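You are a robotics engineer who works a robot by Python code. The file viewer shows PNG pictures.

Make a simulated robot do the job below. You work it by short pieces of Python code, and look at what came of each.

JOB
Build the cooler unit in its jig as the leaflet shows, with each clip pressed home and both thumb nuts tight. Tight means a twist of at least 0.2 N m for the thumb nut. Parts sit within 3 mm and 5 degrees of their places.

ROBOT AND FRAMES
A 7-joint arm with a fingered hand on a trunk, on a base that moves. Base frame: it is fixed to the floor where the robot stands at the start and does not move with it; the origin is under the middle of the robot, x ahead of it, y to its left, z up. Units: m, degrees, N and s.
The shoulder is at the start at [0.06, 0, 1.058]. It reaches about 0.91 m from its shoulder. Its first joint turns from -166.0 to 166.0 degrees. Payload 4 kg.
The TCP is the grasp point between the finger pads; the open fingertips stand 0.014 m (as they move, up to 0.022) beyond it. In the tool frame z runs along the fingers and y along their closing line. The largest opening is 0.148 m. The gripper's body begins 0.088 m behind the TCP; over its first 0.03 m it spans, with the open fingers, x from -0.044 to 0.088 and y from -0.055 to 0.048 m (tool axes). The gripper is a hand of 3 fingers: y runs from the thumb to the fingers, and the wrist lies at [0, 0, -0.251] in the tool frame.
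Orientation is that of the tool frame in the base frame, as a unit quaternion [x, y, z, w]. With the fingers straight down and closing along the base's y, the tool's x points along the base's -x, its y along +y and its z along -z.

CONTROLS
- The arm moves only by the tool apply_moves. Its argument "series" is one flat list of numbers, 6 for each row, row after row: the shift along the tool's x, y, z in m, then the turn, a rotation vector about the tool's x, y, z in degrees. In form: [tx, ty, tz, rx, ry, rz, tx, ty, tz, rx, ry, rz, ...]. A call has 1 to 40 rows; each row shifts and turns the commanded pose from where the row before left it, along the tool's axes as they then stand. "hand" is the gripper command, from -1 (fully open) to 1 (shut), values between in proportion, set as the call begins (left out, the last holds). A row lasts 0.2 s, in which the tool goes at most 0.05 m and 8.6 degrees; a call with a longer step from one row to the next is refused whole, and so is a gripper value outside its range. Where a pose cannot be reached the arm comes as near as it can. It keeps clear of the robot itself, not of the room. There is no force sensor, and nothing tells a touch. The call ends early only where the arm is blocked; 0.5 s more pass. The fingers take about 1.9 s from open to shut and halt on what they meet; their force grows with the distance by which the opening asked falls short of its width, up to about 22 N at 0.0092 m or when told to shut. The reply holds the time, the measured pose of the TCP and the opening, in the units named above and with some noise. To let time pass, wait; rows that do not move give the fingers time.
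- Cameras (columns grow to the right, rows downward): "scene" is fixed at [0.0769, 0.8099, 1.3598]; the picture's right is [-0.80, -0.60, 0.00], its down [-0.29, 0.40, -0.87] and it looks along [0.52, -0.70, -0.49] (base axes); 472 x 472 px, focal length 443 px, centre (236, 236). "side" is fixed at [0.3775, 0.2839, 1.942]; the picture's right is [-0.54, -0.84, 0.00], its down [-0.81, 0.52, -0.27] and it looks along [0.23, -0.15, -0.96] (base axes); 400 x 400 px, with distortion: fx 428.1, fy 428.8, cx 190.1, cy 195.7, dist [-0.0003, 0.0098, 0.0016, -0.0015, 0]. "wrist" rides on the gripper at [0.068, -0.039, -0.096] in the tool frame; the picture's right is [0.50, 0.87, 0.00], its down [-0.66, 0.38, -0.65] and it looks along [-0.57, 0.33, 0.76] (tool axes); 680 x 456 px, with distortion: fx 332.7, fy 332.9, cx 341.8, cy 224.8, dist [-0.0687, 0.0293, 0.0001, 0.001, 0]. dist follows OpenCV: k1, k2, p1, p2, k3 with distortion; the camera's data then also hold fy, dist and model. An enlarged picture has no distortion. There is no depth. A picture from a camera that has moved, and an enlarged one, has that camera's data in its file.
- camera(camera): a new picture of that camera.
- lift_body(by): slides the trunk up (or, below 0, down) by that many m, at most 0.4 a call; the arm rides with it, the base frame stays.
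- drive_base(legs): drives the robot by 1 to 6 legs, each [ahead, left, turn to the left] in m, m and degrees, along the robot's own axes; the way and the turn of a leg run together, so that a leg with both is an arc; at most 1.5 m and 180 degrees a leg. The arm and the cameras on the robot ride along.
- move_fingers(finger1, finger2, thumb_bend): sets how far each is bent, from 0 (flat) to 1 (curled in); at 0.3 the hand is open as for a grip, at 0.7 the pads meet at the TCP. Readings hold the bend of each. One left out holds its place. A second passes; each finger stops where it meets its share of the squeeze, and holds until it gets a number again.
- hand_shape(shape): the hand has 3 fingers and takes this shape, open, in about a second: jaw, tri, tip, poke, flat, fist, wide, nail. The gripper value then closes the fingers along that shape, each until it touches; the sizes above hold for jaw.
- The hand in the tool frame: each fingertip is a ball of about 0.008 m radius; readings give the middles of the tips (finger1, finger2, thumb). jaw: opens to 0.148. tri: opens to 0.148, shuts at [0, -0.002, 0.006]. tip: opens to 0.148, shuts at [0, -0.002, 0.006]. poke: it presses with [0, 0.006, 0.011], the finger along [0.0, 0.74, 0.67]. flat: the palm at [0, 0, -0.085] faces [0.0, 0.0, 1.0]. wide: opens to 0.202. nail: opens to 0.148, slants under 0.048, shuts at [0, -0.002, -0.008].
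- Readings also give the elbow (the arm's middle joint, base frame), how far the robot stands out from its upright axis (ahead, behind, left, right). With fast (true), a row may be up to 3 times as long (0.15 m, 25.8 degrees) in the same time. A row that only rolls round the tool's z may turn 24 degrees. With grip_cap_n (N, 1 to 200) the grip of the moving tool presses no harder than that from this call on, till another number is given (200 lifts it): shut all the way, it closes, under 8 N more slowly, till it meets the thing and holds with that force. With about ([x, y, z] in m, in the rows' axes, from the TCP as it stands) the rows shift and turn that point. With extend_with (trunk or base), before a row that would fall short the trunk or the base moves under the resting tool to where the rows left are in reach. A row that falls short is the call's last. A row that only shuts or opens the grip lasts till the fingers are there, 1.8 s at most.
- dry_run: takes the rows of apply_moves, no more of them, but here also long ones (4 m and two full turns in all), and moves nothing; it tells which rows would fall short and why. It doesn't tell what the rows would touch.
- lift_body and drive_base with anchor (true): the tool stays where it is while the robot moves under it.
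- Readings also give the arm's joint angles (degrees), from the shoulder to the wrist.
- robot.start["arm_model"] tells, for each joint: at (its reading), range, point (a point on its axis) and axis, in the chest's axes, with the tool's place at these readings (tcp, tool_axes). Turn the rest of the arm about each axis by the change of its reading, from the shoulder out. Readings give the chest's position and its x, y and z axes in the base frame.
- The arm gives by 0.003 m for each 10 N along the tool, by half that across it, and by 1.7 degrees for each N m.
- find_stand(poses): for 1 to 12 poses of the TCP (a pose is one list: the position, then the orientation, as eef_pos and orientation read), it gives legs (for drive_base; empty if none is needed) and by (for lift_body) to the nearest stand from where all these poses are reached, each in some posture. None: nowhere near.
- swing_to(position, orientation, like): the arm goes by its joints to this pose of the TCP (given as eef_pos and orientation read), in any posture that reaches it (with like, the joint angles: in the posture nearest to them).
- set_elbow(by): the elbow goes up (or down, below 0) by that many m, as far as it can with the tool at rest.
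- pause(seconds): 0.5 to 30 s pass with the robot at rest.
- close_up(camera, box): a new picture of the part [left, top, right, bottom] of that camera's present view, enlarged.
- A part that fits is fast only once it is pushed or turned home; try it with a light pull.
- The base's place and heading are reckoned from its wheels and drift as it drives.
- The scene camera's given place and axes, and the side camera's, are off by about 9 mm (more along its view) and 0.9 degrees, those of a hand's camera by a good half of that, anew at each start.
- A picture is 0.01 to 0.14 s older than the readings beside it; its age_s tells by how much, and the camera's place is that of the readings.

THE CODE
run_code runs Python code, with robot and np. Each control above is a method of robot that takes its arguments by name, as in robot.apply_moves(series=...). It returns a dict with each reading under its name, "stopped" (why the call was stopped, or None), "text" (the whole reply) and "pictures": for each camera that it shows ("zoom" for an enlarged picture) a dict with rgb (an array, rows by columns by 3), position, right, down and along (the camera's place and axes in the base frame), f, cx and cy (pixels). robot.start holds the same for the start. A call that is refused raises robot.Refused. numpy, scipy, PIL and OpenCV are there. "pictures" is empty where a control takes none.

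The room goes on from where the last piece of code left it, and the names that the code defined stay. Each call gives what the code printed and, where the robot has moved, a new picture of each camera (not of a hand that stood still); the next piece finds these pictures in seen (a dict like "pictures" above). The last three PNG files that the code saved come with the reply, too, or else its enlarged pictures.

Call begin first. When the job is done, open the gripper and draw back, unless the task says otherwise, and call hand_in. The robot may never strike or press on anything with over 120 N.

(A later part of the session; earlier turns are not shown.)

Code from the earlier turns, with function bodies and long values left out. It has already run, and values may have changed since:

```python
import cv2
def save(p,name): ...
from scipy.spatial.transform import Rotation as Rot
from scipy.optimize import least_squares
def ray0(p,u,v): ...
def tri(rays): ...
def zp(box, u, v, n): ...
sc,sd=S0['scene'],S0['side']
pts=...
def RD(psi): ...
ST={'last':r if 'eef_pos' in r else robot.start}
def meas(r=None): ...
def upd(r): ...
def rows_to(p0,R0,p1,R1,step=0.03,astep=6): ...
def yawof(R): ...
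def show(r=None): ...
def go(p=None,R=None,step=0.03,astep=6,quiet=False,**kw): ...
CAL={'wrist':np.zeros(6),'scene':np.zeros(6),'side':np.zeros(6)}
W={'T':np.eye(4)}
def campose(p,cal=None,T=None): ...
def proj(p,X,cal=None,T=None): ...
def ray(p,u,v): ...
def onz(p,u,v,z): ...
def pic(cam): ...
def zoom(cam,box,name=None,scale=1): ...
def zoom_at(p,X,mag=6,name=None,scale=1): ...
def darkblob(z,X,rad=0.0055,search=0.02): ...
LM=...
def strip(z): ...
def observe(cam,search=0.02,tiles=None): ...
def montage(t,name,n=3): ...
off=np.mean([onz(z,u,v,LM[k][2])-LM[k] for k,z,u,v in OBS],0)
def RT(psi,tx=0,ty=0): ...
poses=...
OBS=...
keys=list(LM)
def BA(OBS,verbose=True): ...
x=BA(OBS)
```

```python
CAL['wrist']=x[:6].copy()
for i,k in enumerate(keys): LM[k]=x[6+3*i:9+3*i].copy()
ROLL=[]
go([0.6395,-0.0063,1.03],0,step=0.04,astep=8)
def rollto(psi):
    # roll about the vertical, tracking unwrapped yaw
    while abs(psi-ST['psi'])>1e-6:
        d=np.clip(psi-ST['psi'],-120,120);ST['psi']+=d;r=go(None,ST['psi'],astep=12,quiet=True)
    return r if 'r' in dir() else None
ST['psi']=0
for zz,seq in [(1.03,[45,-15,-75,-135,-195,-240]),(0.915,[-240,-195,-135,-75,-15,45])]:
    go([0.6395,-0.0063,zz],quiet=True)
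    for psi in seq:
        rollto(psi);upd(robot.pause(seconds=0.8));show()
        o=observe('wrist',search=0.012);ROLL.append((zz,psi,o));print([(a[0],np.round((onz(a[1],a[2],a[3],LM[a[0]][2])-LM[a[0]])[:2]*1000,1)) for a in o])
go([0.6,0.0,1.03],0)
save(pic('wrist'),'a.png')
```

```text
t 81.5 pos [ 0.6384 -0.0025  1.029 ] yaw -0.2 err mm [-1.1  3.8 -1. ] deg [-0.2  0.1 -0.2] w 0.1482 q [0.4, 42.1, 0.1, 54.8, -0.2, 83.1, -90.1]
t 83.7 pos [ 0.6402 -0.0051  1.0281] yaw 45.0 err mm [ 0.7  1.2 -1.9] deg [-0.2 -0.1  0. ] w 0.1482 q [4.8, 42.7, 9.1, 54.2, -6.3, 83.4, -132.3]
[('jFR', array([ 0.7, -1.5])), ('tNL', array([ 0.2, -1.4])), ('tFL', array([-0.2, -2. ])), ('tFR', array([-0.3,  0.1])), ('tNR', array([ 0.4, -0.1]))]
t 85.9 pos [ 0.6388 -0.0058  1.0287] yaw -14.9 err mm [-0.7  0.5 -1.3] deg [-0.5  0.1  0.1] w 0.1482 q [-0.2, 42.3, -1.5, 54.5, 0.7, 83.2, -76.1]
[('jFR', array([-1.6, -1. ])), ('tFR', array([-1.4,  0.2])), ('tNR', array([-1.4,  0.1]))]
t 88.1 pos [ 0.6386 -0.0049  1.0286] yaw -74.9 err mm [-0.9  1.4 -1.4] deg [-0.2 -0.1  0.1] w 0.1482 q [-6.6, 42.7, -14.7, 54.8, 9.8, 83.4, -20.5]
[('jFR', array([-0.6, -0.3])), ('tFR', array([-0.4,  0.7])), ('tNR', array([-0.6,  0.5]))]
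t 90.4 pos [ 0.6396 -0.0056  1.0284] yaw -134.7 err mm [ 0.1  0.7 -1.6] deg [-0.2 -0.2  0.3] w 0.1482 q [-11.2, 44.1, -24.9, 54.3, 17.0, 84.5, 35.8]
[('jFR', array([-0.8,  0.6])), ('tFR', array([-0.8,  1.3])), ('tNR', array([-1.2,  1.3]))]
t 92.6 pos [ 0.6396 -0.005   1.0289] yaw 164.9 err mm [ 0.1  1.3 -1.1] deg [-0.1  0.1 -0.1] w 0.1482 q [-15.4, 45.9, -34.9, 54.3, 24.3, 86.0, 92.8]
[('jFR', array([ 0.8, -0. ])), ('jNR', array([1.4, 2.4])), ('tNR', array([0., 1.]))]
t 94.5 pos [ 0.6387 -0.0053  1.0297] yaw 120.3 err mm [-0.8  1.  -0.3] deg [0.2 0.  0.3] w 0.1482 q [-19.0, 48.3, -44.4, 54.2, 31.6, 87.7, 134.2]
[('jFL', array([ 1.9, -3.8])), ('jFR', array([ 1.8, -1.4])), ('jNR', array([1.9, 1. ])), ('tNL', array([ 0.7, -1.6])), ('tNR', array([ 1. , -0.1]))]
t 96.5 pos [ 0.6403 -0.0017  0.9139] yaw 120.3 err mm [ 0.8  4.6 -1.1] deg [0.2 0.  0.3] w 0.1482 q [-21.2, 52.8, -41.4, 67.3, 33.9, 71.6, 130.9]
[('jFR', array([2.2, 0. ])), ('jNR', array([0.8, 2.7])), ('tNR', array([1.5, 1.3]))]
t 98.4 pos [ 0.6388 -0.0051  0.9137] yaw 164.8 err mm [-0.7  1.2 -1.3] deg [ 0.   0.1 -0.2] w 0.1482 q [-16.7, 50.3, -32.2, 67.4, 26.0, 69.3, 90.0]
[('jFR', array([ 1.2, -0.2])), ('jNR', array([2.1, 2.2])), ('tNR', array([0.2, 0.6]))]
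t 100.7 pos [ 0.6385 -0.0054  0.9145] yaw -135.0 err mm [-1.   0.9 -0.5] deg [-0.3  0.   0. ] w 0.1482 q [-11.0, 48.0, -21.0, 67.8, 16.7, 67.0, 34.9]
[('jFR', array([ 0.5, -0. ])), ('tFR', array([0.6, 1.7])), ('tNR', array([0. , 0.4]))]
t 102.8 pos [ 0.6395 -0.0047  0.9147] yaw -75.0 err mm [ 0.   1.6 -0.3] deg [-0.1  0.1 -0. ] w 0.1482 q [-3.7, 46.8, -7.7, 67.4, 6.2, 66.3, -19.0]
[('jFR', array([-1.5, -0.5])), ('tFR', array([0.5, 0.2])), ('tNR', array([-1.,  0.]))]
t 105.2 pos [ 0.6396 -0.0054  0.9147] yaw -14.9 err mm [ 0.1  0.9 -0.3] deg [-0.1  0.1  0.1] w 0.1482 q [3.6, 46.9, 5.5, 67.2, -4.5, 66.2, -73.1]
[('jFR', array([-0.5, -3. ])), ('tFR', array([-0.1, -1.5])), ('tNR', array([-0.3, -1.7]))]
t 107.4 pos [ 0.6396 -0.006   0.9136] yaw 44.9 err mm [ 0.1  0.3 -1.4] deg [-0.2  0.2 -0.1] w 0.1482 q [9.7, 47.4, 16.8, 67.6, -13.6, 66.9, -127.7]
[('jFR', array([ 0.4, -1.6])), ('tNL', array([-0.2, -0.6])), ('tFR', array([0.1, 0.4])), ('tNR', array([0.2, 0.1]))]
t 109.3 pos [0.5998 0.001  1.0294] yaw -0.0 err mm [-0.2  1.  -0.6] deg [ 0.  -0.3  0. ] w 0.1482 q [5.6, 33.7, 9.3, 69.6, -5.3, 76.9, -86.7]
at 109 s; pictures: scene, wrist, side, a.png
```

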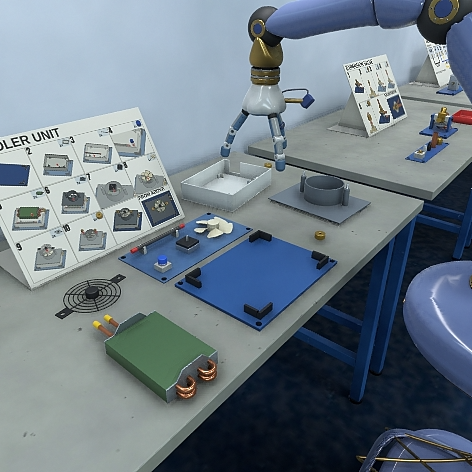

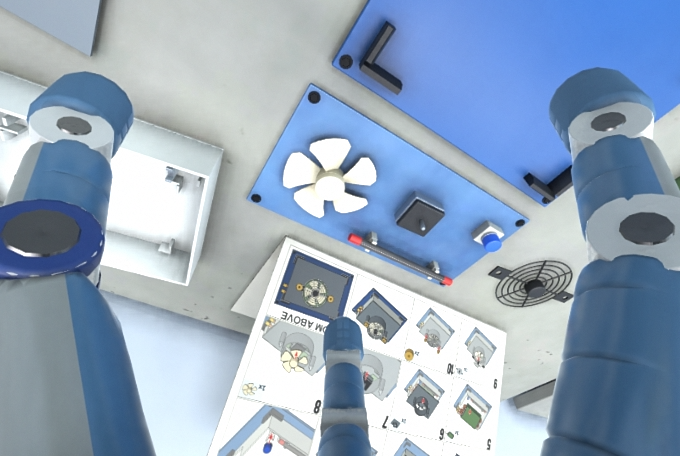

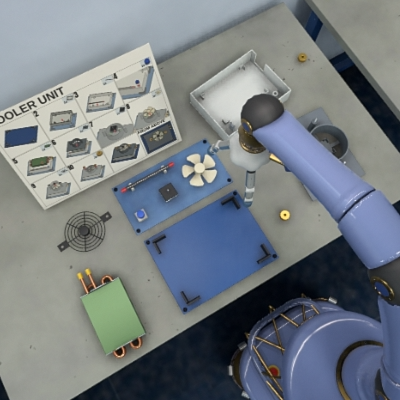

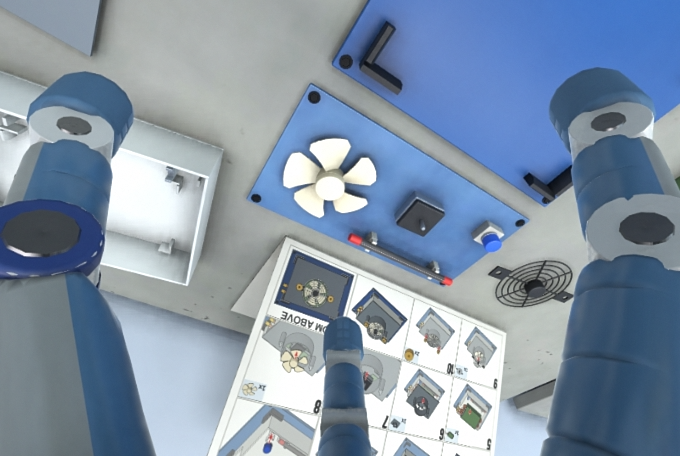

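```python
ALL=OBS+[a for _,_,o in ROLL for a in o]
vids={};vi=[]
for k,z,u,v in ALL:
    key=tuple(np.round(np.array(z['position'])/0.006).astype(int))
    found=None
    for kk,(idx,pp) in vids.items():
        if np.linalg.norm(pp-np.array(z['position']))<0.003: found=idx
    if found is None: found=len(vids);vids[(key,found)]=(found,np.array(z['position']))
    vi.append(found)
nv=len(vids);print(nv,len(ALL))
def Tof(e,c):
    T=np.eye(4);T[:3,:3]=Rot.from_rotvec(e[3:]).as_matrix();T[:3,3]=c+e[:3]-T[:3,:3]@c;return T
def res(x):
    out=[];E=x[30:].reshape(-1,6)
    for (k,z,u,v),j in zip(ALL,vi):
        X=x[6+3*keys.index(k):9+3*keys.index(k)]
        T=Tof(E[j],np.array(z['position'])+[0,0,0.1])
        o,R=campose(z,x[:6],T);out+=list((proj(z,X,x[:6],T)-[u,v])/z['f']*((X-o)@R[:,2])*1000/0.12)
    P=x[6:30].reshape(-1,3)
    out+=list((P[1:4,2]-P[0,2])*1e4)+list((P[5:8,2]-P[4,2])*1e4)
    out+=list((E[:,:3]/0.0007).ravel())+list((E[:,3:]/np.radians(0.15)).ravel())
    return np.array(out)
x0=np.r_[CAL['wrist'],np.concatenate([LM[k] for k in keys]),np.zeros(6*nv)]
s=least_squares(res,x0,loss='soft_l1',f_scale=2.0,x_scale=0.001,max_nfev=15)
x=s.x;rr=res(x)[:2*len(ALL)]*0.12;print('rms',np.sqrt((rr**2).mean()),np.abs(rr).max())
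print(x[:3]*1000,np.degrees(x[3:6]));print(x[6:30].reshape(-1,3))
cov=np.linalg.inv(s.jac.T@s.jac);print('sd',np.sqrt(np.diag(cov))[:9]*1000)
E=x[30:].reshape(-1,6);print(np.c_[E[:,:3]*1000,np.degrees(E[:,3:])].round(2))
```

```text
24 80
rms 0.07354495500553124 0.7252027552691374
[-0.5776 -5.3934  5.6263] [-0.6393  0.2375  0.5137]
[[ 0.6095  0.2708  0.8288]
 [ 0.5988  0.0029  0.8288]
 [ 0.4135  0.2785  0.8288]
 [ 0.4033  0.0108  0.8288]
 [ 0.6507  0.2761  0.8248]
 [ 0.7827  0.2711  0.8247]
 [ 0.7715 -0.0109  0.8248]
 [ 0.6395 -0.0058  0.8248]]
sd [0.3223 0.6836 0.9778 0.8707 1.3835 1.804  0.5163 0.486  1.2022]
[[ 0.47 -0.01 -0.65 -0.04  0.03  0.08]
 [ 0.05  0.08 -0.07  0.   -0.04 -0.02]
 [-0.36 -0.52 -0.67 -0.07  0.11  0.02]
 [ 0.09 -0.03  0.03 -0.02 -0.02  0.02]
 [ 0.31  0.03 -1.26  0.02 -0.16 -0.01]
 [ 0.23 -0.41  0.94 -0.15  0.02  0.02]
 [-0.17  0.35 -0.28  0.04  0.   -0.08]
 [-0.22 -0.14  0.   -0.05  0.07 -0.03]
 [-0.16  0.22 -0.2   0.1   0.08  0.01]
 [-0.53 -0.07 -0.08  0.05 -0.01  0.05]
 [-0.21  0.34  0.57 -0.01 -0.02 -0.02]
 [ 0.14 -0.17  0.79  0.08 -0.   -0.02]
 [-0.24 -0.46  1.2   0.01 -0.03  0.08]
 [ 0.5  -0.07 -0.26 -0.02 -0.08  0.06]
 [-0.16  0.08  0.25  0.01  0.    0.01]
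 [ 0.32 -0.06 -0.31 -0.01 -0.07  0.03]
 [ 0.62  0.06  0.48  0.02  0.01 -0.01]
 [-0.12  0.09  0.39  0.08  0.02 -0.01]
 [-1.55  0.02 -0.73 -0.03 -0.06  0.03]
 [ 0.    0.29  0.01  0.06  0.02 -0.02]
 [-0.27  0.14  0.24  0.02 -0.04 -0.44]
 [ 0.68 -0.14 -0.96  0.   -0.01 -0.01]
 [ 0.01  0.72  0.25  0.15 -0.02  0.04]
 [ 0.17 -0.33  0.44  0.03 -0.05  0.02]]
at 109 s; pictures: none, as the robot has not moved
```

```python
CAL['wrist']=x[:6].copy()
for i,k in enumerate(keys): LM[k]=x[6+3*i:9+3*i].copy()
go([0.35,-0.2,1.06],-60,step=0.04,astep=8)
FO={}
T=[]
for cam in ['scene','side']:
    o=observe(cam,search=0.028,tiles=T);FO[cam]=o;print(cam,[a[0] for a in o])
    def res(c):
        out=[]
        for k,z,u,v in o: out+=list((proj(z,LM[k],c)-[u,v])/z['f']*1000/0.2)
        return np.r_[out,c[:3]/0.009,c[3:]/np.radians(0.9)]
    s=least_squares(res,np.zeros(6),loss='soft_l1',x_scale=0.01);print(s.x[:3]*1000,np.degrees(s.x[3:]),res(s.x)[:-6]*0.2);CAL[cam]=s.x
montage(T,'a.png',4)
```

```text
t 111.5 pos [ 0.3441 -0.2009  1.0587] yaw -60.2 err mm [-5.9 -0.9 -1.3] deg [-0.  -0.3 -0.2] w 0.1482 q [25.8, -0.6, -9.5, 112.1, 0.0, 68.3, -65.1]
scene ['jFL', 'jNL', 'jNR', 'tNL', 'tFL', 'tFR', 'tNR']
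[ 9.0345  3.2321 23.4801] [ 0.5105 -0.2733 -0.2699] [-0.0421 -0.0837  0.0525  0.0886 -0.2011 -0.0145  0.1298 -0.0581 -0.1692  0.0701  0.072   0.0788  0.1072 -0.0819]
side ['jFL', 'jFR', 'jNL', 'jNR', 'tNL', 'tFL', 'tFR', 'tNR']
[ 0.846  -3.9729  2.4082] [ 0.5934 -0.2212 -0.2036] [-0.0864  0.0077  0.1611 -0.0084  0.0097  0.1081 -0.1701 -0.2085  0.0445 -0.03   -0.0183  0.0097 -0.0021  0.0082  0.0608  0.0628]
at 112 s; pictures: scene, wrist, side, a.png
```

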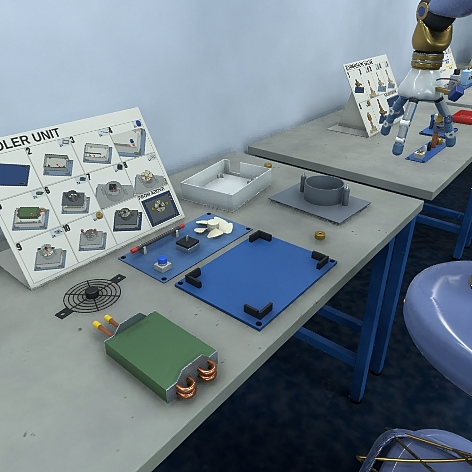

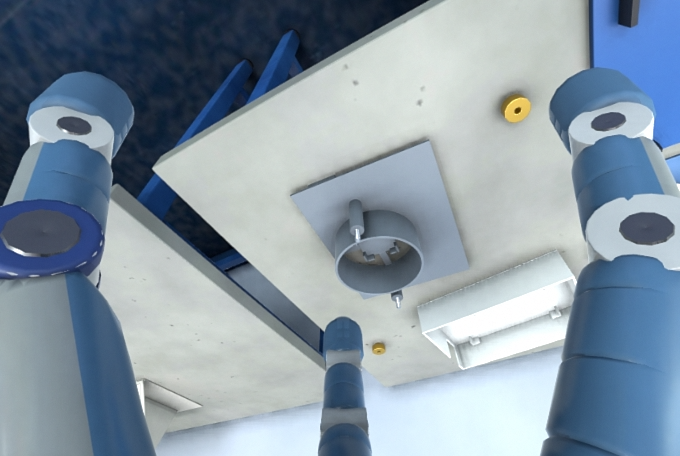

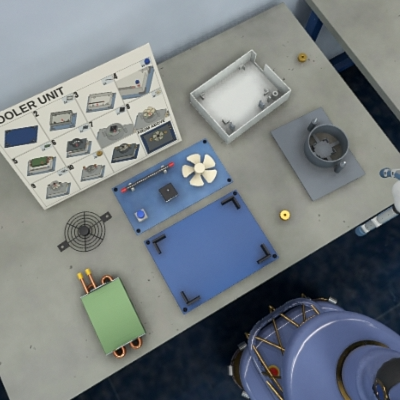

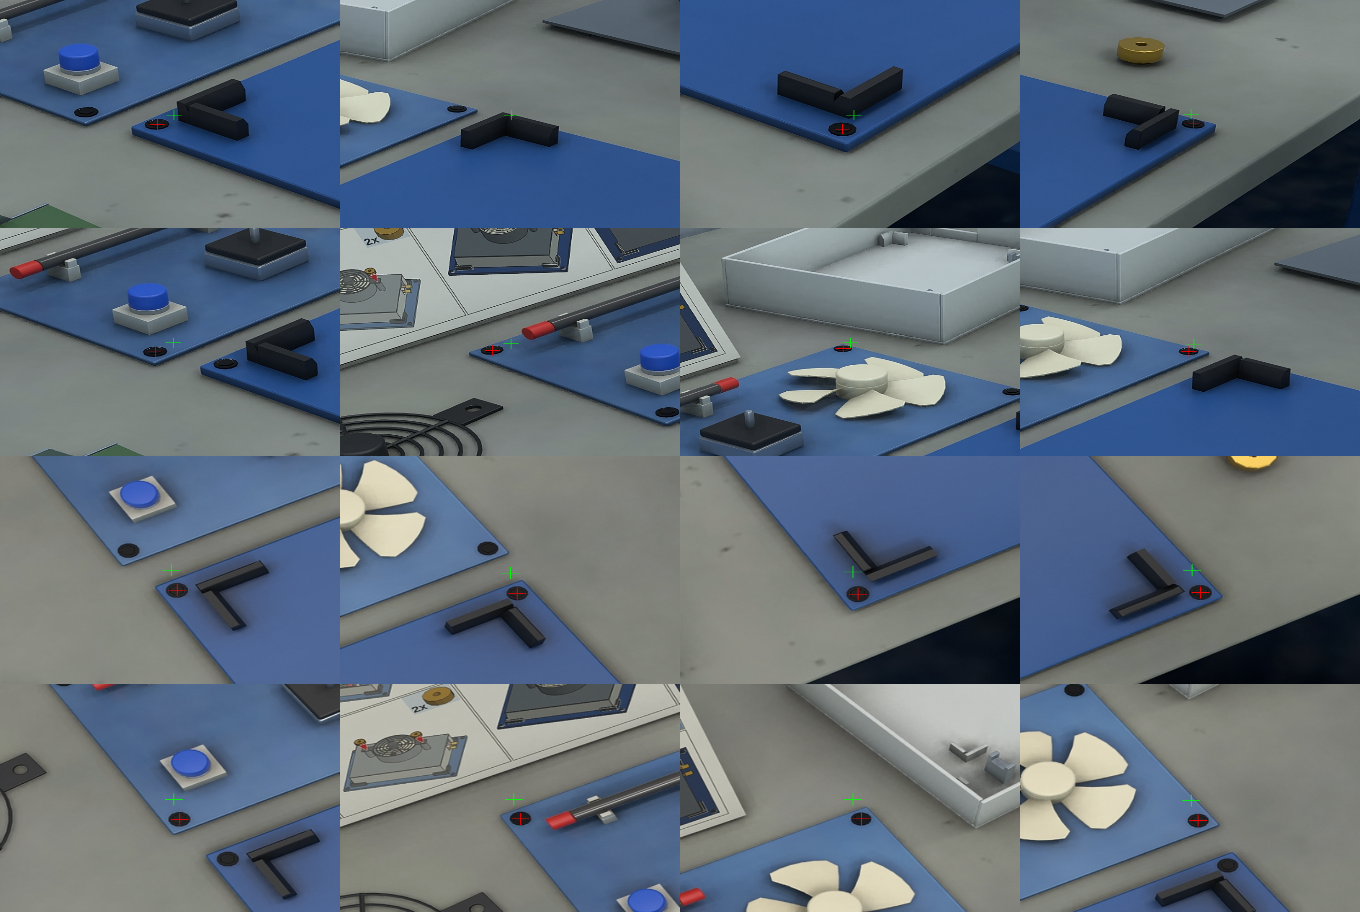

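```python
P3={}
for k,(a,b) in pts.items():
    X,e=tri([ray(sc,*a),ray(sd,*b)]);P3[k]=X;print(k,X,e)
JC=np.mean([LM[k] for k in ['jFL','jFR','jNL','jNR']],0)
ju=(LM['jFR']-LM['jFL']+LM['jNR']-LM['jNL']);ju/=np.linalg.norm(ju);ju[2]=0;jv=np.cross([0,0,1],ju)
JYAW=np.degrees(np.arctan2(jv[1],jv[0]));print(JC,ju,jv,JYAW)
BC=np.mean([P3[k] for k in ['box_n_l','box_n_r','box_f_r','box_f_l']],0)
bu=P3['box_n_r']-P3['box_n_l']+P3['box_f_r']-P3['box_f_l'];print('len',np.linalg.norm(bu)/2,np.linalg.norm(P3['box_f_l']-P3['box_n_l']));bu[2]=0;bu/=np.linalg.norm(bu);bv=np.cross([0,0,1],bu)
print(BC,np.degrees(np.arctan2(bv[1],bv[0])))
def inbox(X): return np.round(np.array([(X-BC)@bu,(X-BC)@bv,X[2]-0.82])*1000,1)
zA=zoom('side',[225,75,292,142],'a.png',2.5)
zB=zoom('scene',[200,140,279,219],'b.png',2)
```

```text
jigFL [0.6097 0.2708 0.8291] [0.12, 0.12]
jigNL [0.4138 0.2785 0.8296] [0.11, 0.11]
hubfan [0.7082 0.0477 0.8446] [0.29, 0.29]
cap [0.6803 0.2491 0.8522] [0.17, 0.17]
box_n_l [ 0.7333 -0.0616  0.8715] [0.14, 0.14]
box_n_r [ 0.7573 -0.2886  0.8722] [0.3, 0.3]
box_f_r [ 0.9233 -0.27    0.8724] [0.06, 0.06]
box_f_l [ 0.8989 -0.0432  0.8714] [0.16, 0.16]
box_n_l_bot [ 0.7328 -0.0621  0.8215] [0.39, 0.39]
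studF [ 0.6433 -0.2837  0.8915] [0.17, 0.17]
studN [ 0.5041 -0.2717  0.8918] [0.25, 0.25]
lidFL [ 0.696  -0.1821  0.8295] [0.38, 0.38]
lidNL [ 0.469  -0.163   0.8289] [0.19, 0.19]
lidNR [ 0.4539 -0.3321  0.8292] [0.53, 0.53]
coilFL [0.5766 0.483  0.8474] [0.12, 0.12]
coilFR [0.5682 0.3783 0.847 ] [0.11, 0.11]
coilNL [0.4261 0.4938 0.846 ] [0.11, 0.11]
coilNR [0.4175 0.3886 0.8465] [0.47, 0.47]
nut1 [ 0.479  -0.0762  0.8352] [0.29, 0.29]
nut2 [ 0.8415 -0.4007  0.836 ] [0.46, 0.46]
guard [0.7253 0.3966 0.8352] [0.03, 0.03]
[0.5063 0.1408 0.8288] [-0.039  -0.9992  0.    ] [ 0.9992 -0.039   0.    ] -2.2367488735562664
len 0.22820598992033805 0.16669743258516298
[ 0.8282 -0.1659  0.8719] 6.0849280659838385
at 112 s; pictures: a.png, b.png
```

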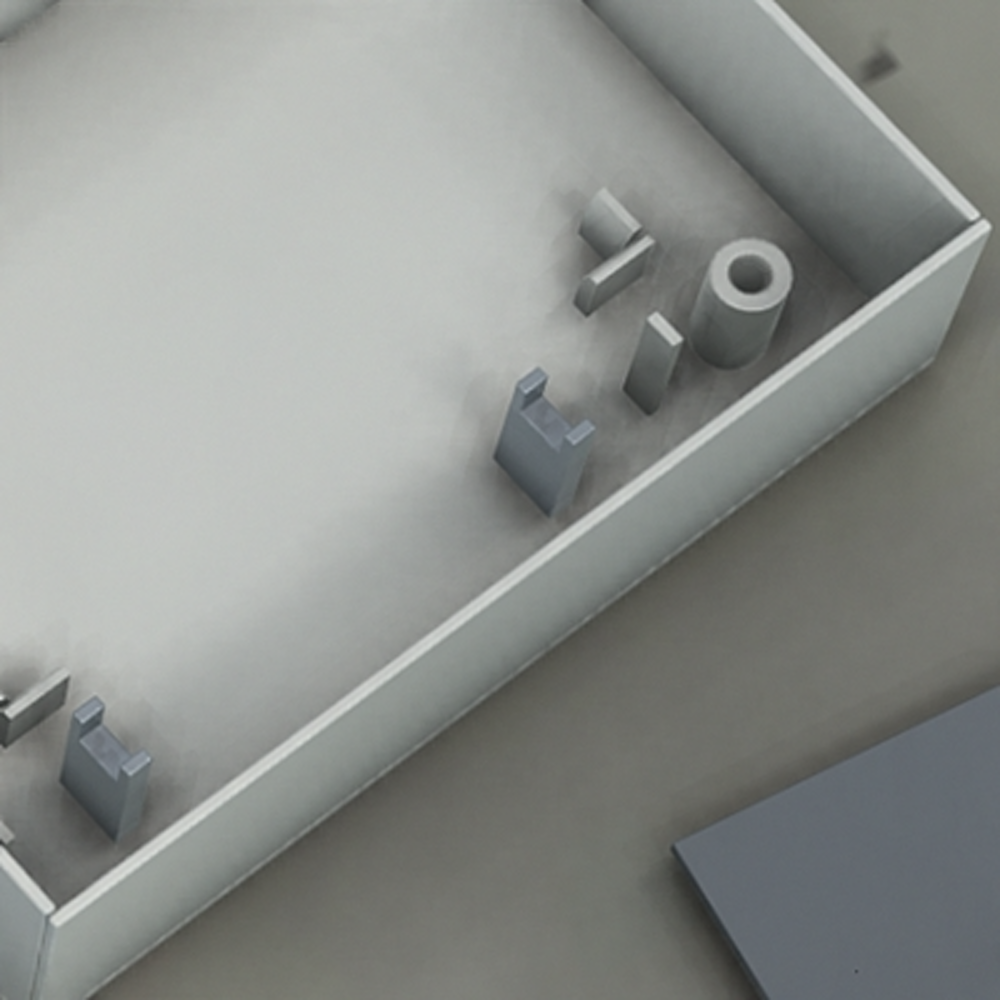

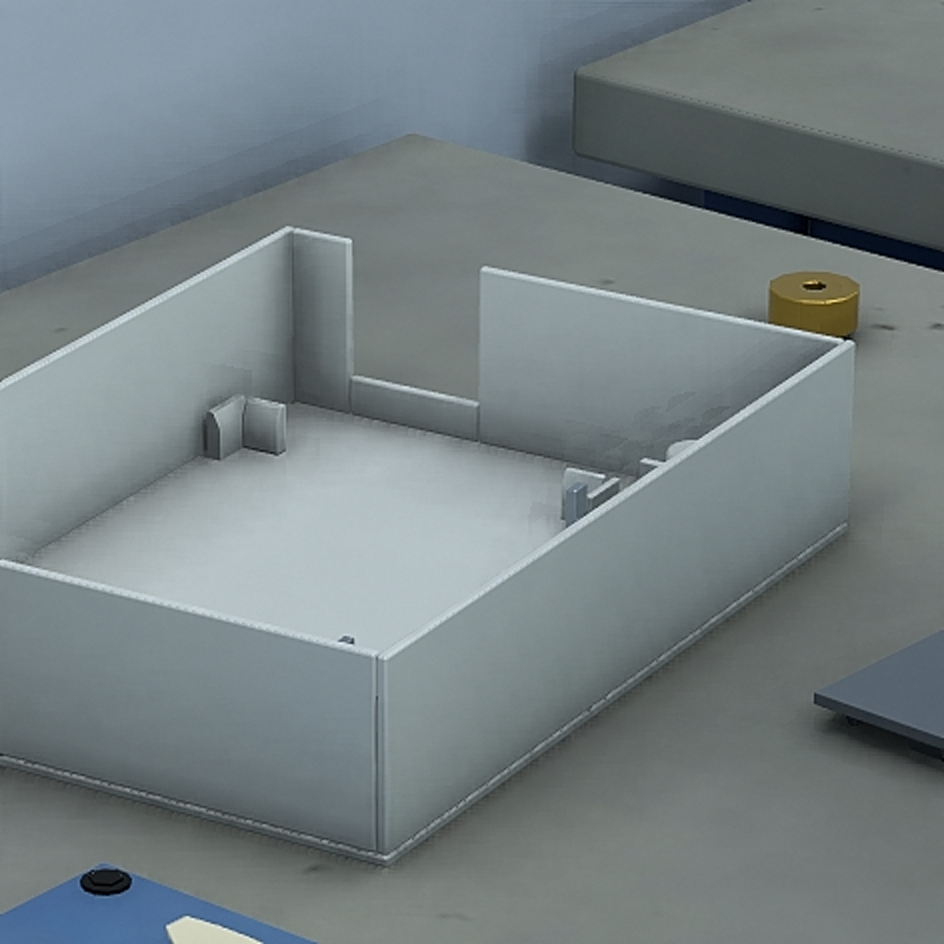

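```python
ZT=0.8205
def A(u,v): return ray(zA,u/2.5,v/2.5)
def B(u,v): return ray(zB,u/2,v/2)
for n,a,b in [('clipR farprong',(534,377),(575,487)),('clipL farprong',(90,706),(346,639)),('stopR far',(656,316),(645,461))]:
    X,e=tri([A(*a),B(*b)]);print(n,inbox(X),e)
def Az(u,v,z): return inbox(onz(zA,u/2.5,v/2.5,z))
for z in (0.846,0.848,0.850): print(z,'socket',Az(750,274,z),'edge',Az(793,274,z),'clipR near',Az(581,430,z),'far',Az(534,377,z),'clipL',Az(136,762,z),Az(90,706,z),'stop',Az(665,330,z))
print('socket base',Az(729,331,0.823), 'clipR base',Az(495,457,0.823),Az(550,516,0.823),'stop base',Az(624,386,0.823),Az(649,414,0.823))
bb=[180,40,300,160]
for n,uv in [('brFL',(157,440)),('brFLb',(178,460)),('brFR',(455,229)),('brFRb',(499,233)),('brNL',(324,625)),('brNLb',(346,650)),('brNR',(641,428))]: print(n,inbox(onz(sd,*zp(bb,*uv,920),0.823)))
for uv in [(220,459),(278,454),(244,447)]: print(inbox(onz(zB,uv[0]/2,uv[1]/2,0.823)))
print('stopL',inbox(onz(sd,*zp(bb,343,693,920),0.848)))
# finger 2 geometry from earlier pictures
tcp=np.array([0.4187,0.1523,1.0681]);er=np.array([np.cos(np.radians(30.1)),np.sin(np.radians(30.1)),0]);en=np.cross([0,0,1],er)
def fing(u,v,off=0.009):
    o,d=ray(sc,215+u*140/472,80+v*140/472);t=((tcp+off*en-o)@en)/(d@en);X=o+t*d-tcp;return np.round([X@er*1000,-X[2]*1000],1)
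for b,j1,j2,tip in [(0,(147,214),(99,260),(72,279)),(0.1,(148,215),(108,267),(86,294)),(0.2,(155,222),(121,278),(104,306)),(0.3,(158,223),(138,288),(127,320)),(0.4,(160,226),(153,291),(163,323)),(0.5,(169,233),(177,298),(198,327)),(0.6,(188,242),(208,304),(235,329)),(0.7,(215,248),(244,307),(268,332))]:
    print(b,fing(*j1),fing(*j2),fing(*tip,0))
print('base',fing(228,143,0))
zoom('side',[215,285,335,400],'a.png',2);zoom('scene',[330,200,472,472],'b.png',2)
```

```text
clipR farprong [ 36.1 -48.4  32.6] [0.28, 0.28]
clipL farprong [-74.4 -49.5  33.6] [0.3, 0.3]
stopR far [ 63.8 -52.6  30.9] [0.1, 0.1]
0.846 socket [ 86.5 -55.6  26. ] edge [ 93.  -60.8  26. ] clipR near [ 39.1 -60.6  26. ] far [ 39.4 -46.5  26. ] clipL [-72.2 -61.   26. ] [-71.6 -46.8  26. ] stop [ 65.7 -54.5  26. ]
0.848 socket [ 85.5 -56.2  28. ] edge [ 91.9 -61.4  28. ] clipR near [ 38.1 -61.2  28. ] far [ 38.5 -47.1  28. ] clipL [-73.  -61.6  28. ] [-72.3 -47.4  28. ] stop [ 64.7 -55.1  28. ]
0.85 socket [ 84.4 -56.9  30. ] edge [ 90.9 -62.   30. ] clipR near [ 37.1 -61.8  30. ] far [ 37.5 -47.8  30. ] clipL [-73.7 -62.2  30. ] [-73.1 -48.   30. ] stop [ 63.7 -55.8  30. ]
socket base [ 87.1 -55.3   3. ] clipR base [ 33.2 -47.5   3. ] [ 33.3 -63.8   3. ] stop base [ 63.1 -51.5   3. ] [ 62.9 -59.1   3. ]
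brFL [-81.5  77.1   3. ]
brFLb [-80.5  65.6   3. ]
brFR [66.8 76.7  3. ]
brFRb [79.1 64.7  3. ]
brNL [-80.9 -21.9   3. ]
brNLb [-80.9 -34.9   3. ]
brNR [ 66.5 -33.4   3. ]
[68.6 77.7  3. ]
[79.6 66.4  3. ]
[79.1 76.9  3. ]
stopL [-101.9  -55.5   28. ]
0 [ 74.7 -55.2] [ 98.  -30.8] [112.6 -17. ]
0.1 [ 74.2 -54.7] [ 93.4 -27.3] [105.4  -9.3]
0.2 [ 70.6 -51.3] [ 86.8 -21.8] [96.1 -3.2]
0.3 [ 69.2 -50.9] [ 78.2 -17. ] [84.1  3.9]
0.4 [ 68.1 -49.4] [ 70.6 -15.7] [65.5  4.6]
0.5 [ 63.6 -46. ] [ 58.5 -12.6] [47.5  5.9]
0.6 [ 54.1 -41.9] [ 42.8 -10.1] [28.7  6.1]
0.7 [ 40.7 -39.4] [24.8 -9.4] [11.8  6.9]
base [ 37.2 -88.9]
at 112 s; pictures: a.png, b.png
```

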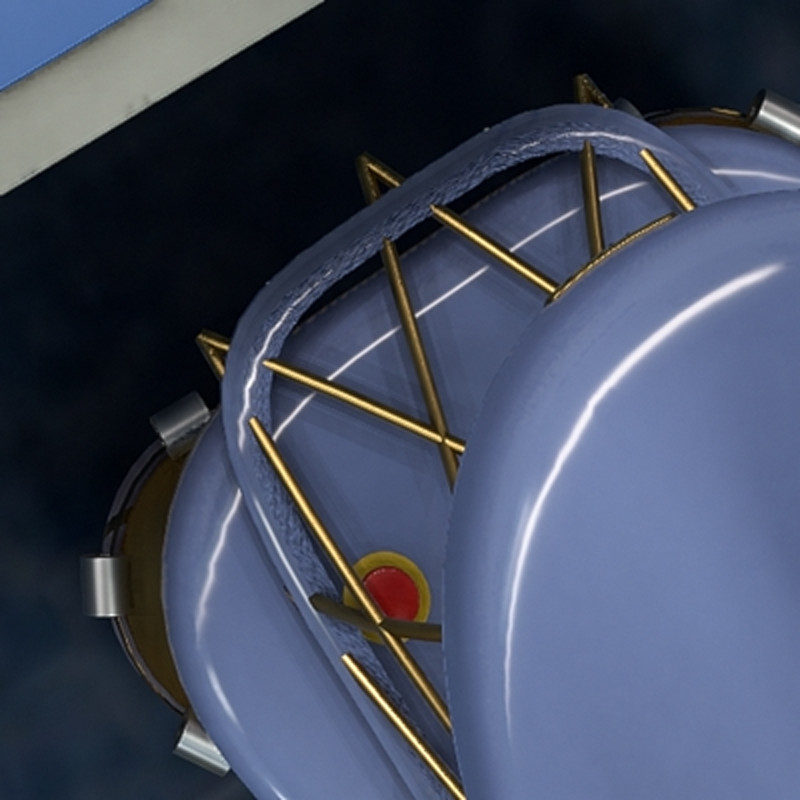

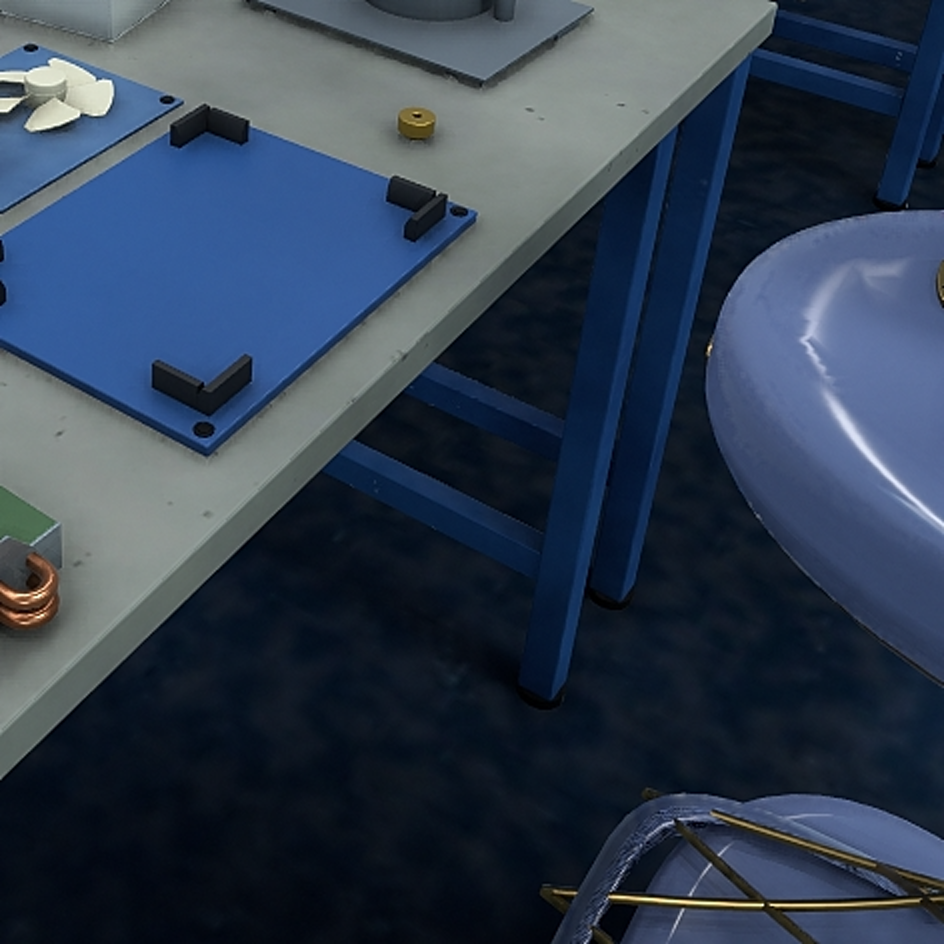

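```python
def S2(u,v): return (330+u*142/ (944*142/272) if False else None)
b=[330,200,472,472]
z=zoom('scene',b);print(z['rgb'].shape,z['f'],z['cx'],z['cy'])
print('leg foot',onz(z,540/2,700/2,0.0),onz(z,610/2,598/2,0.0))
print('table corner',onz(z,775/2,5/2,ZT),'edge',onz(z,0,722/2,ZT),onz(z,350/2,385/2,ZT))
z2=zoom('side',[215,285,335,400])
print('emblem',tri([ray(z,708/2,350/2),ray(z2,610/2,250/2)]))
for zz in (0.8,0.85,0.9): print(zz,[onz(z2,u/2,v/2,zz)[:2] for u,v in [(553,297),(670,215),(790,190),(470,420),(442,600)]])
print('cage',tri([ray(z,547/2,890/2),ray(z2,203/2,333/2)]),tri([ray(z,650/2,792/2),ray(z2,583/2,78/2)]))
def Q(psi,tx=0,ty=0): return [float(a) for a in Rot.from_matrix(RT(psi,tx,ty)).as_quat()]
print(robot.find_stand(poses=[[0.805,-0.168,0.85]+Q(96),[0.805,-0.168,0.98]+Q(96),[0.482,0.14,0.86]+Q(88)])['text'])
```

```text
(472, 472, 3) 768.6 62.5 62.5
leg foot [ 0.4096 -0.3951  0.    ] [ 0.4048 -0.5809  0.    ]
table corner [ 0.3438 -0.4458  0.8205] edge [0.3828 0.4723 0.8205] [0.3769 0.1927 0.8205]
emblem (array([0.2323, 0.0332, 0.8132]), [3.47, 3.47])
0.8 [array([0.225 , 0.0577]), array([0.2254, 0.0017]), array([ 0.2081, -0.043 ]), array([0.2058, 0.1106]), array([0.16  , 0.1565])]
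0.85 [array([0.2318, 0.0675]), array([0.2322, 0.0139]), array([ 0.2157, -0.0288]), array([0.2135, 0.1181]), array([0.1697, 0.1619])]
0.9 [array([0.2387, 0.0773]), array([0.239 , 0.0262]), array([ 0.2233, -0.0147]), array([0.2211, 0.1255]), array([0.1793, 0.1674])]
cage (array([0.2456, 0.1424, 0.4497]), [11.43, 11.43]) (array([ 0.2379, -0.1351,  0.2573]), [1.31, 1.31])
legs: [[0.375, -0.075, 0.0]]
by: -0.2
at 112 s; pictures: scene, wrist, side, 322_zoom.png, 323_zoom.png
```

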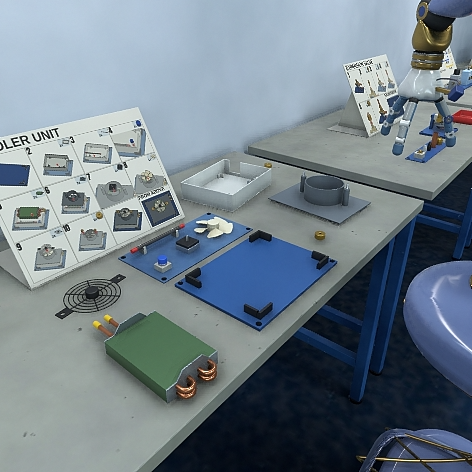

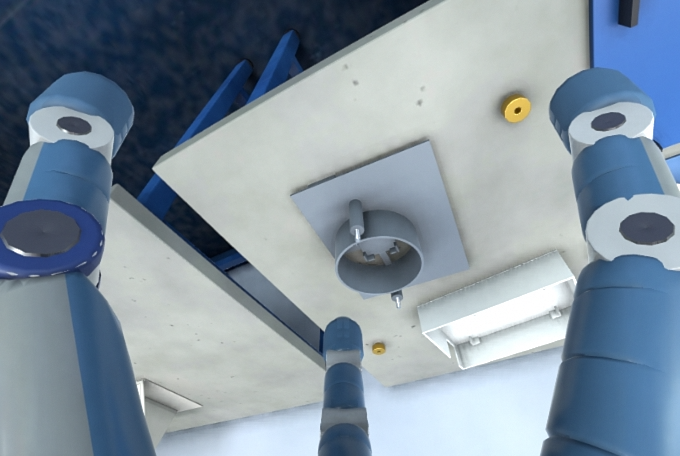

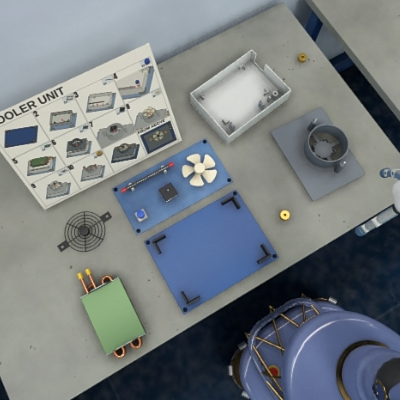

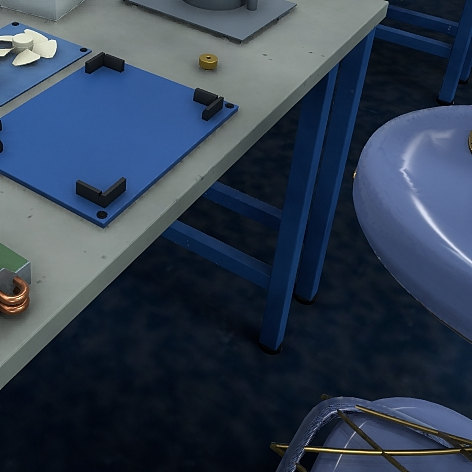

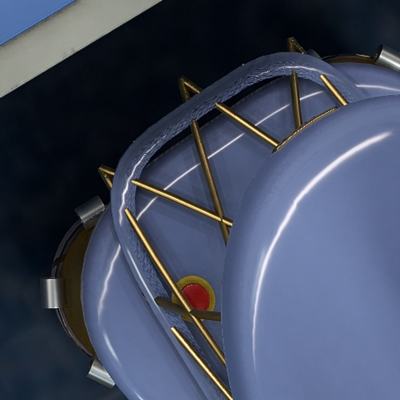

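```python
def meas(r=None):
    r=r or ST['last'];T=W['T']
    return T[:3,:3]@np.array(r['eef_pos'],float)+T[:3,3],T[:3,:3]@Rot.from_quat(r['orientation']).as_matrix()
def wait(s=0.5): return upd(robot.pause(seconds=s))
def sync(): ST['p'],ST['R']=meas()
def fine(p=None,R=None,n=3,tol=0.0005,atol=0.2,**kw):
    p=ST['p'].copy() if p is None else np.array(p,float)
    R=ST['R'].copy() if R is None else (RD(R) if np.isscalar(R) else R)
    r=go(p,R,quiet=True,**kw)
    if r['stopped']: return r
    for i in range(n):
        r=wait(0.5);pm,Rm=meas()
        if np.linalg.norm(pm-p)<tol and np.degrees(Rot.from_matrix(Rm.T@R).magnitude())<atol: break
        sync();r=go(p,R,quiet=True)
    else: r=wait(0.5)
    show();return r
def tips(r=None):
    r=r or ST['last'];p,R=meas(r);return p+np.array(r['fingertips'])@R.T
def register(obs):
    def Tm(e):
        T=np.eye(4);T[:3,:3]=Rot.from_rotvec([0,0,e[3]]).as_matrix();T[:3,3]=e[:3];return T
    def res(e):
        out=[]
        for k,z,u,v in obs:
            o,R=campose(z,None,Tm(e));out+=list((proj(z,LM[k],None,Tm(e))-[u,v])/z['f']*((LM[k]-o)@R[:,2])*1000)
        return np.r_[out,e[2]*1000]
    s=least_squares(res,np.zeros(4),loss='soft_l1',x_scale=0.001)
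    print('reg mm',s.x[:3]*1000,'deg',np.degrees(s.x[3]),'rms',np.sqrt((res(s.x)**2).mean()),len(obs));W['T']=Tm(s.x)
r=upd(robot.lift_body(by=0.085));print(r['eef_pos'],r['stands out'])
r=upd(robot.drive_base(legs=[[0.0,-0.10,0],[0.10,0,0]]));print(r['text']);sync()
```

```text
[0.3446, -0.1997, 1.142] [0.427, 0.285, 0.328, 0.261]
t: 115.5
eef_pos: [0.4465, -0.298, 1.1424]
orientation: [0.497, 0.868, 0.0, 0.0]
grip_width: 0.1482
shape: jaw
bend: [0.3, 0.3, 0.3]
fingertips: [[0.0711, 0.0409, 0.0063], [-0.0713, 0.0418, 0.0048], [-0.0001, -0.0818, 0.0059]]
joint angles: [22.0, -0.4, -13.1, 112.1, -0.1, 68.2, -65.1]
elbow: [0.1868, -0.1188, 1.4813]
trunk travel left (down, up): [-0.578, 0.012]
robot x, y, heading: [0.098, -0.0985, 0.4]
stands out: [0.428, 0.348, 0.328, 0.294]
chest position: [0.0997, -0.0992, 1.1428]
chest axes: [[1.0, 0.0051, -0.0005], [-0.0051, 1.0, 0.0001], [0.0005, -0.0001, 1.0]]
at 116 s; pictures: scene, wrist, side
```

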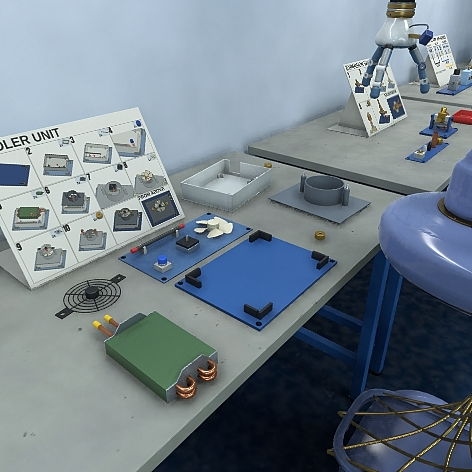

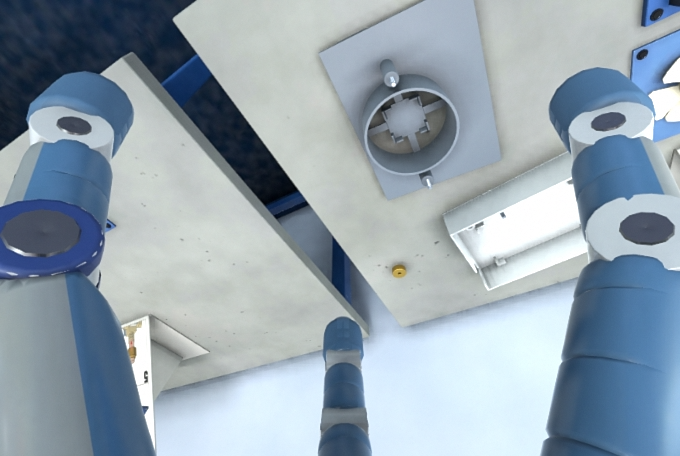

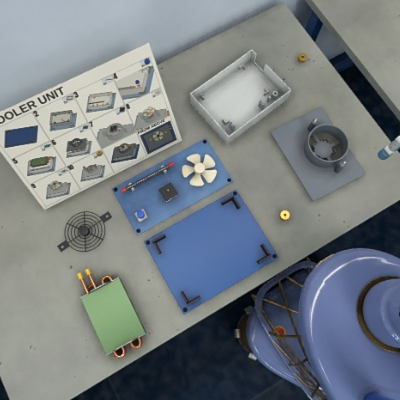

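```python
def reg_views(poses):
    obs=[]
    for p,R in poses:
        r=go(p,R,step=0.04,astep=8,quiet=True)
        if r['stopped']: return
        wait(0.8);o=observe('wrist',search=0.015);print([a[0] for a in o]);obs+=o
    register(obs);sync();return obs
o=reg_views([([0.52,0.10,1.03],RT(-30)),([0.62,0.0,1.0],RT(45)),([0.63,0.05,1.0],RT(-60))])
def dry(wps):
    p,R=ST['p'],ST['R'];rows=[]
    for p1,R1 in wps:
        R1=RD(R1) if np.isscalar(R1) else R1;p1=np.array(p1,float)
        rows+=rows_to(p,R,p1,R1,0.1,45);p,R=p1,R1
    print(robot.dry_run(series=[float(x) for r in rows for x in r])['text'])
HG=BC-0.0243*bv
dry([([HG[0],HG[1],0.95],-24),([HG[0],HG[1],0.866],-24),([HG[0],HG[1],0.96],-24),([0.482,0.142,0.96],-32),([0.482,0.142,0.87],-32)])
show();save(pic('wrist'),'a.png')
```

```text
['tNL', 'tFR', 'tNR']
['jFR', 'tNL', 'tFL', 'tFR', 'tNR']
['tFR', 'tNR']
reg mm [ 1.2089 -3.5474  0.5432] deg 0.11776007005875389 rms 0.32773900907915476 10
every row is in reach
fingertips at the last pose, as now bent (base frame): [[0.443, 0.217, 0.863], [0.563, 0.141, 0.863], [0.438, 0.075, 0.863]]
t 127.0 pos [0.6305 0.0474 1.0022] yaw -60.1 err mm [0. 0. 0.] deg [0. 0. 0.] w 0.1482 q [-13.6, 32.0, 4.9, 93.4, -3.3, 54.9, -9.8]
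at 127 s; pictures: scene, wrist, side, a.png
```

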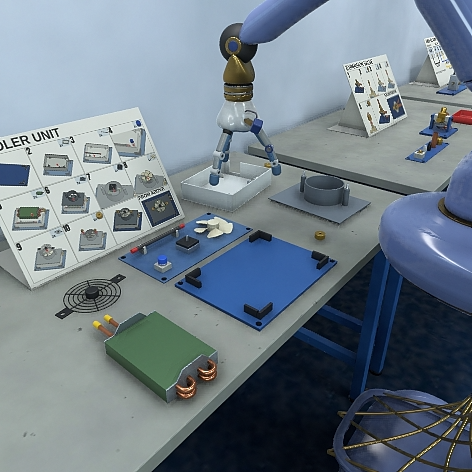

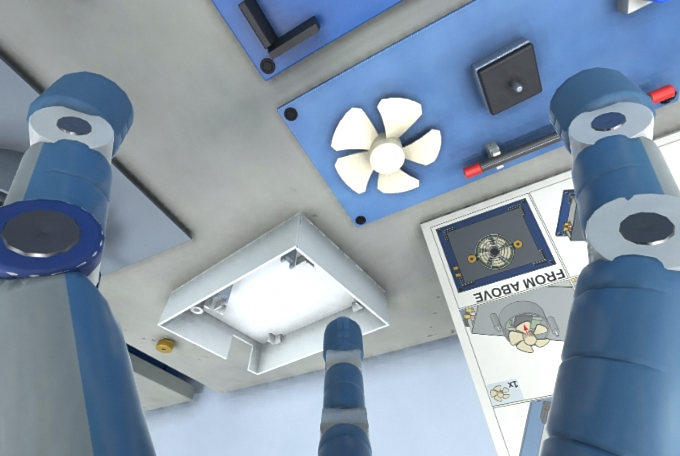

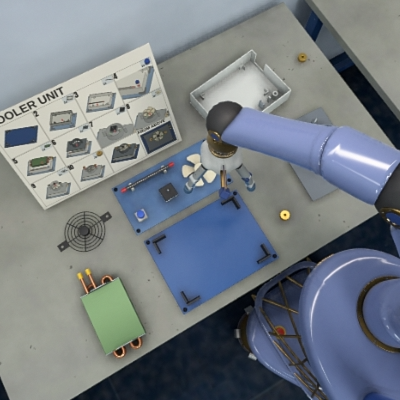

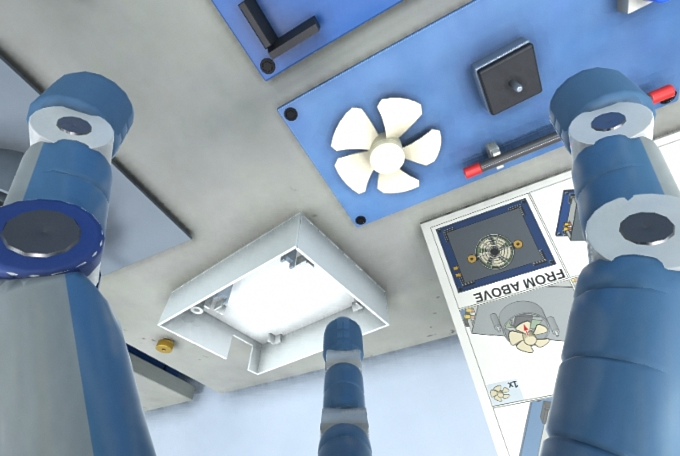

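```python
def draw(p,polys,name=None,scale=1,col=(255,0,0),im=None):
    if im is None:
        im=p['rgb'].copy()
        if scale!=1: im=cv2.resize(im,None,fx=scale,fy=scale,interpolation=cv2.INTER_CUBIC)
    for P in polys:
        P=np.atleast_2d(P)
        if len(P)==1:
            u,v=proj(p,P[0])*scale-0.5;cv2.drawMarker(im,(int(round(u)),int(round(v))),col,0,9,1);continue
        Pd=np.vstack([np.linspace(P[i],P[i+1],12 if len(P)<10 else 2) for i in range(len(P)-1)])
        uv=proj(p,Pd)*scale-0.5
        if np.abs(uv).max()>9e3: continue
        cv2.polylines(im,[np.round(uv*16).astype(np.int32)],False,col,1,cv2.LINE_AA,4)
    if name: save(im,name)
    return im
def rect(c,u,a,b,z):
    v=np.cross([0,0,1],u);return np.array([[*(c+sa*a/2*u+sb*b/2*v)[:2],z] for sa,sb in [(-1,-1),(1,-1),(1,1),(-1,1),(-1,-1)]])
def circ(c,r,z=None):
    t=np.linspace(0,2*np.pi,49);return np.c_[c[0]+r*np.cos(t),c[1]+r*np.sin(t),np.full(49,c[2] if z is None else z)]
go([0.68,-0.16,0.98],-23.9,quiet=True)
upd(robot.move_fingers(finger1=0.23,finger2=0.23,thumb_bend=0.23))
fine([HG[0],HG[1],0.92],-23.9)
print([inbox(t) for t in tips()])
p=pic('wrist');draw(p,[rect(BC,bu,0.228,0.167,0.8718)],'a.png',1.6)
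```

```text
t 135.3 pos [ 0.8054 -0.1692  0.9205] yaw -23.9 err mm [ 1.3 -0.8  0.5] deg [-0.2  0.   0. ] w 0.1406 q [9.3, 70.0, 9.8, 36.5, -9.7, 74.1, -68.9]
[array([-77.7, -68.5,  98.1]), array([ 0.8, 67. , 99.1]), array([ 78.8, -68. ,  99. ])]
at 135 s; pictures: scene, wrist, side, a.png
```

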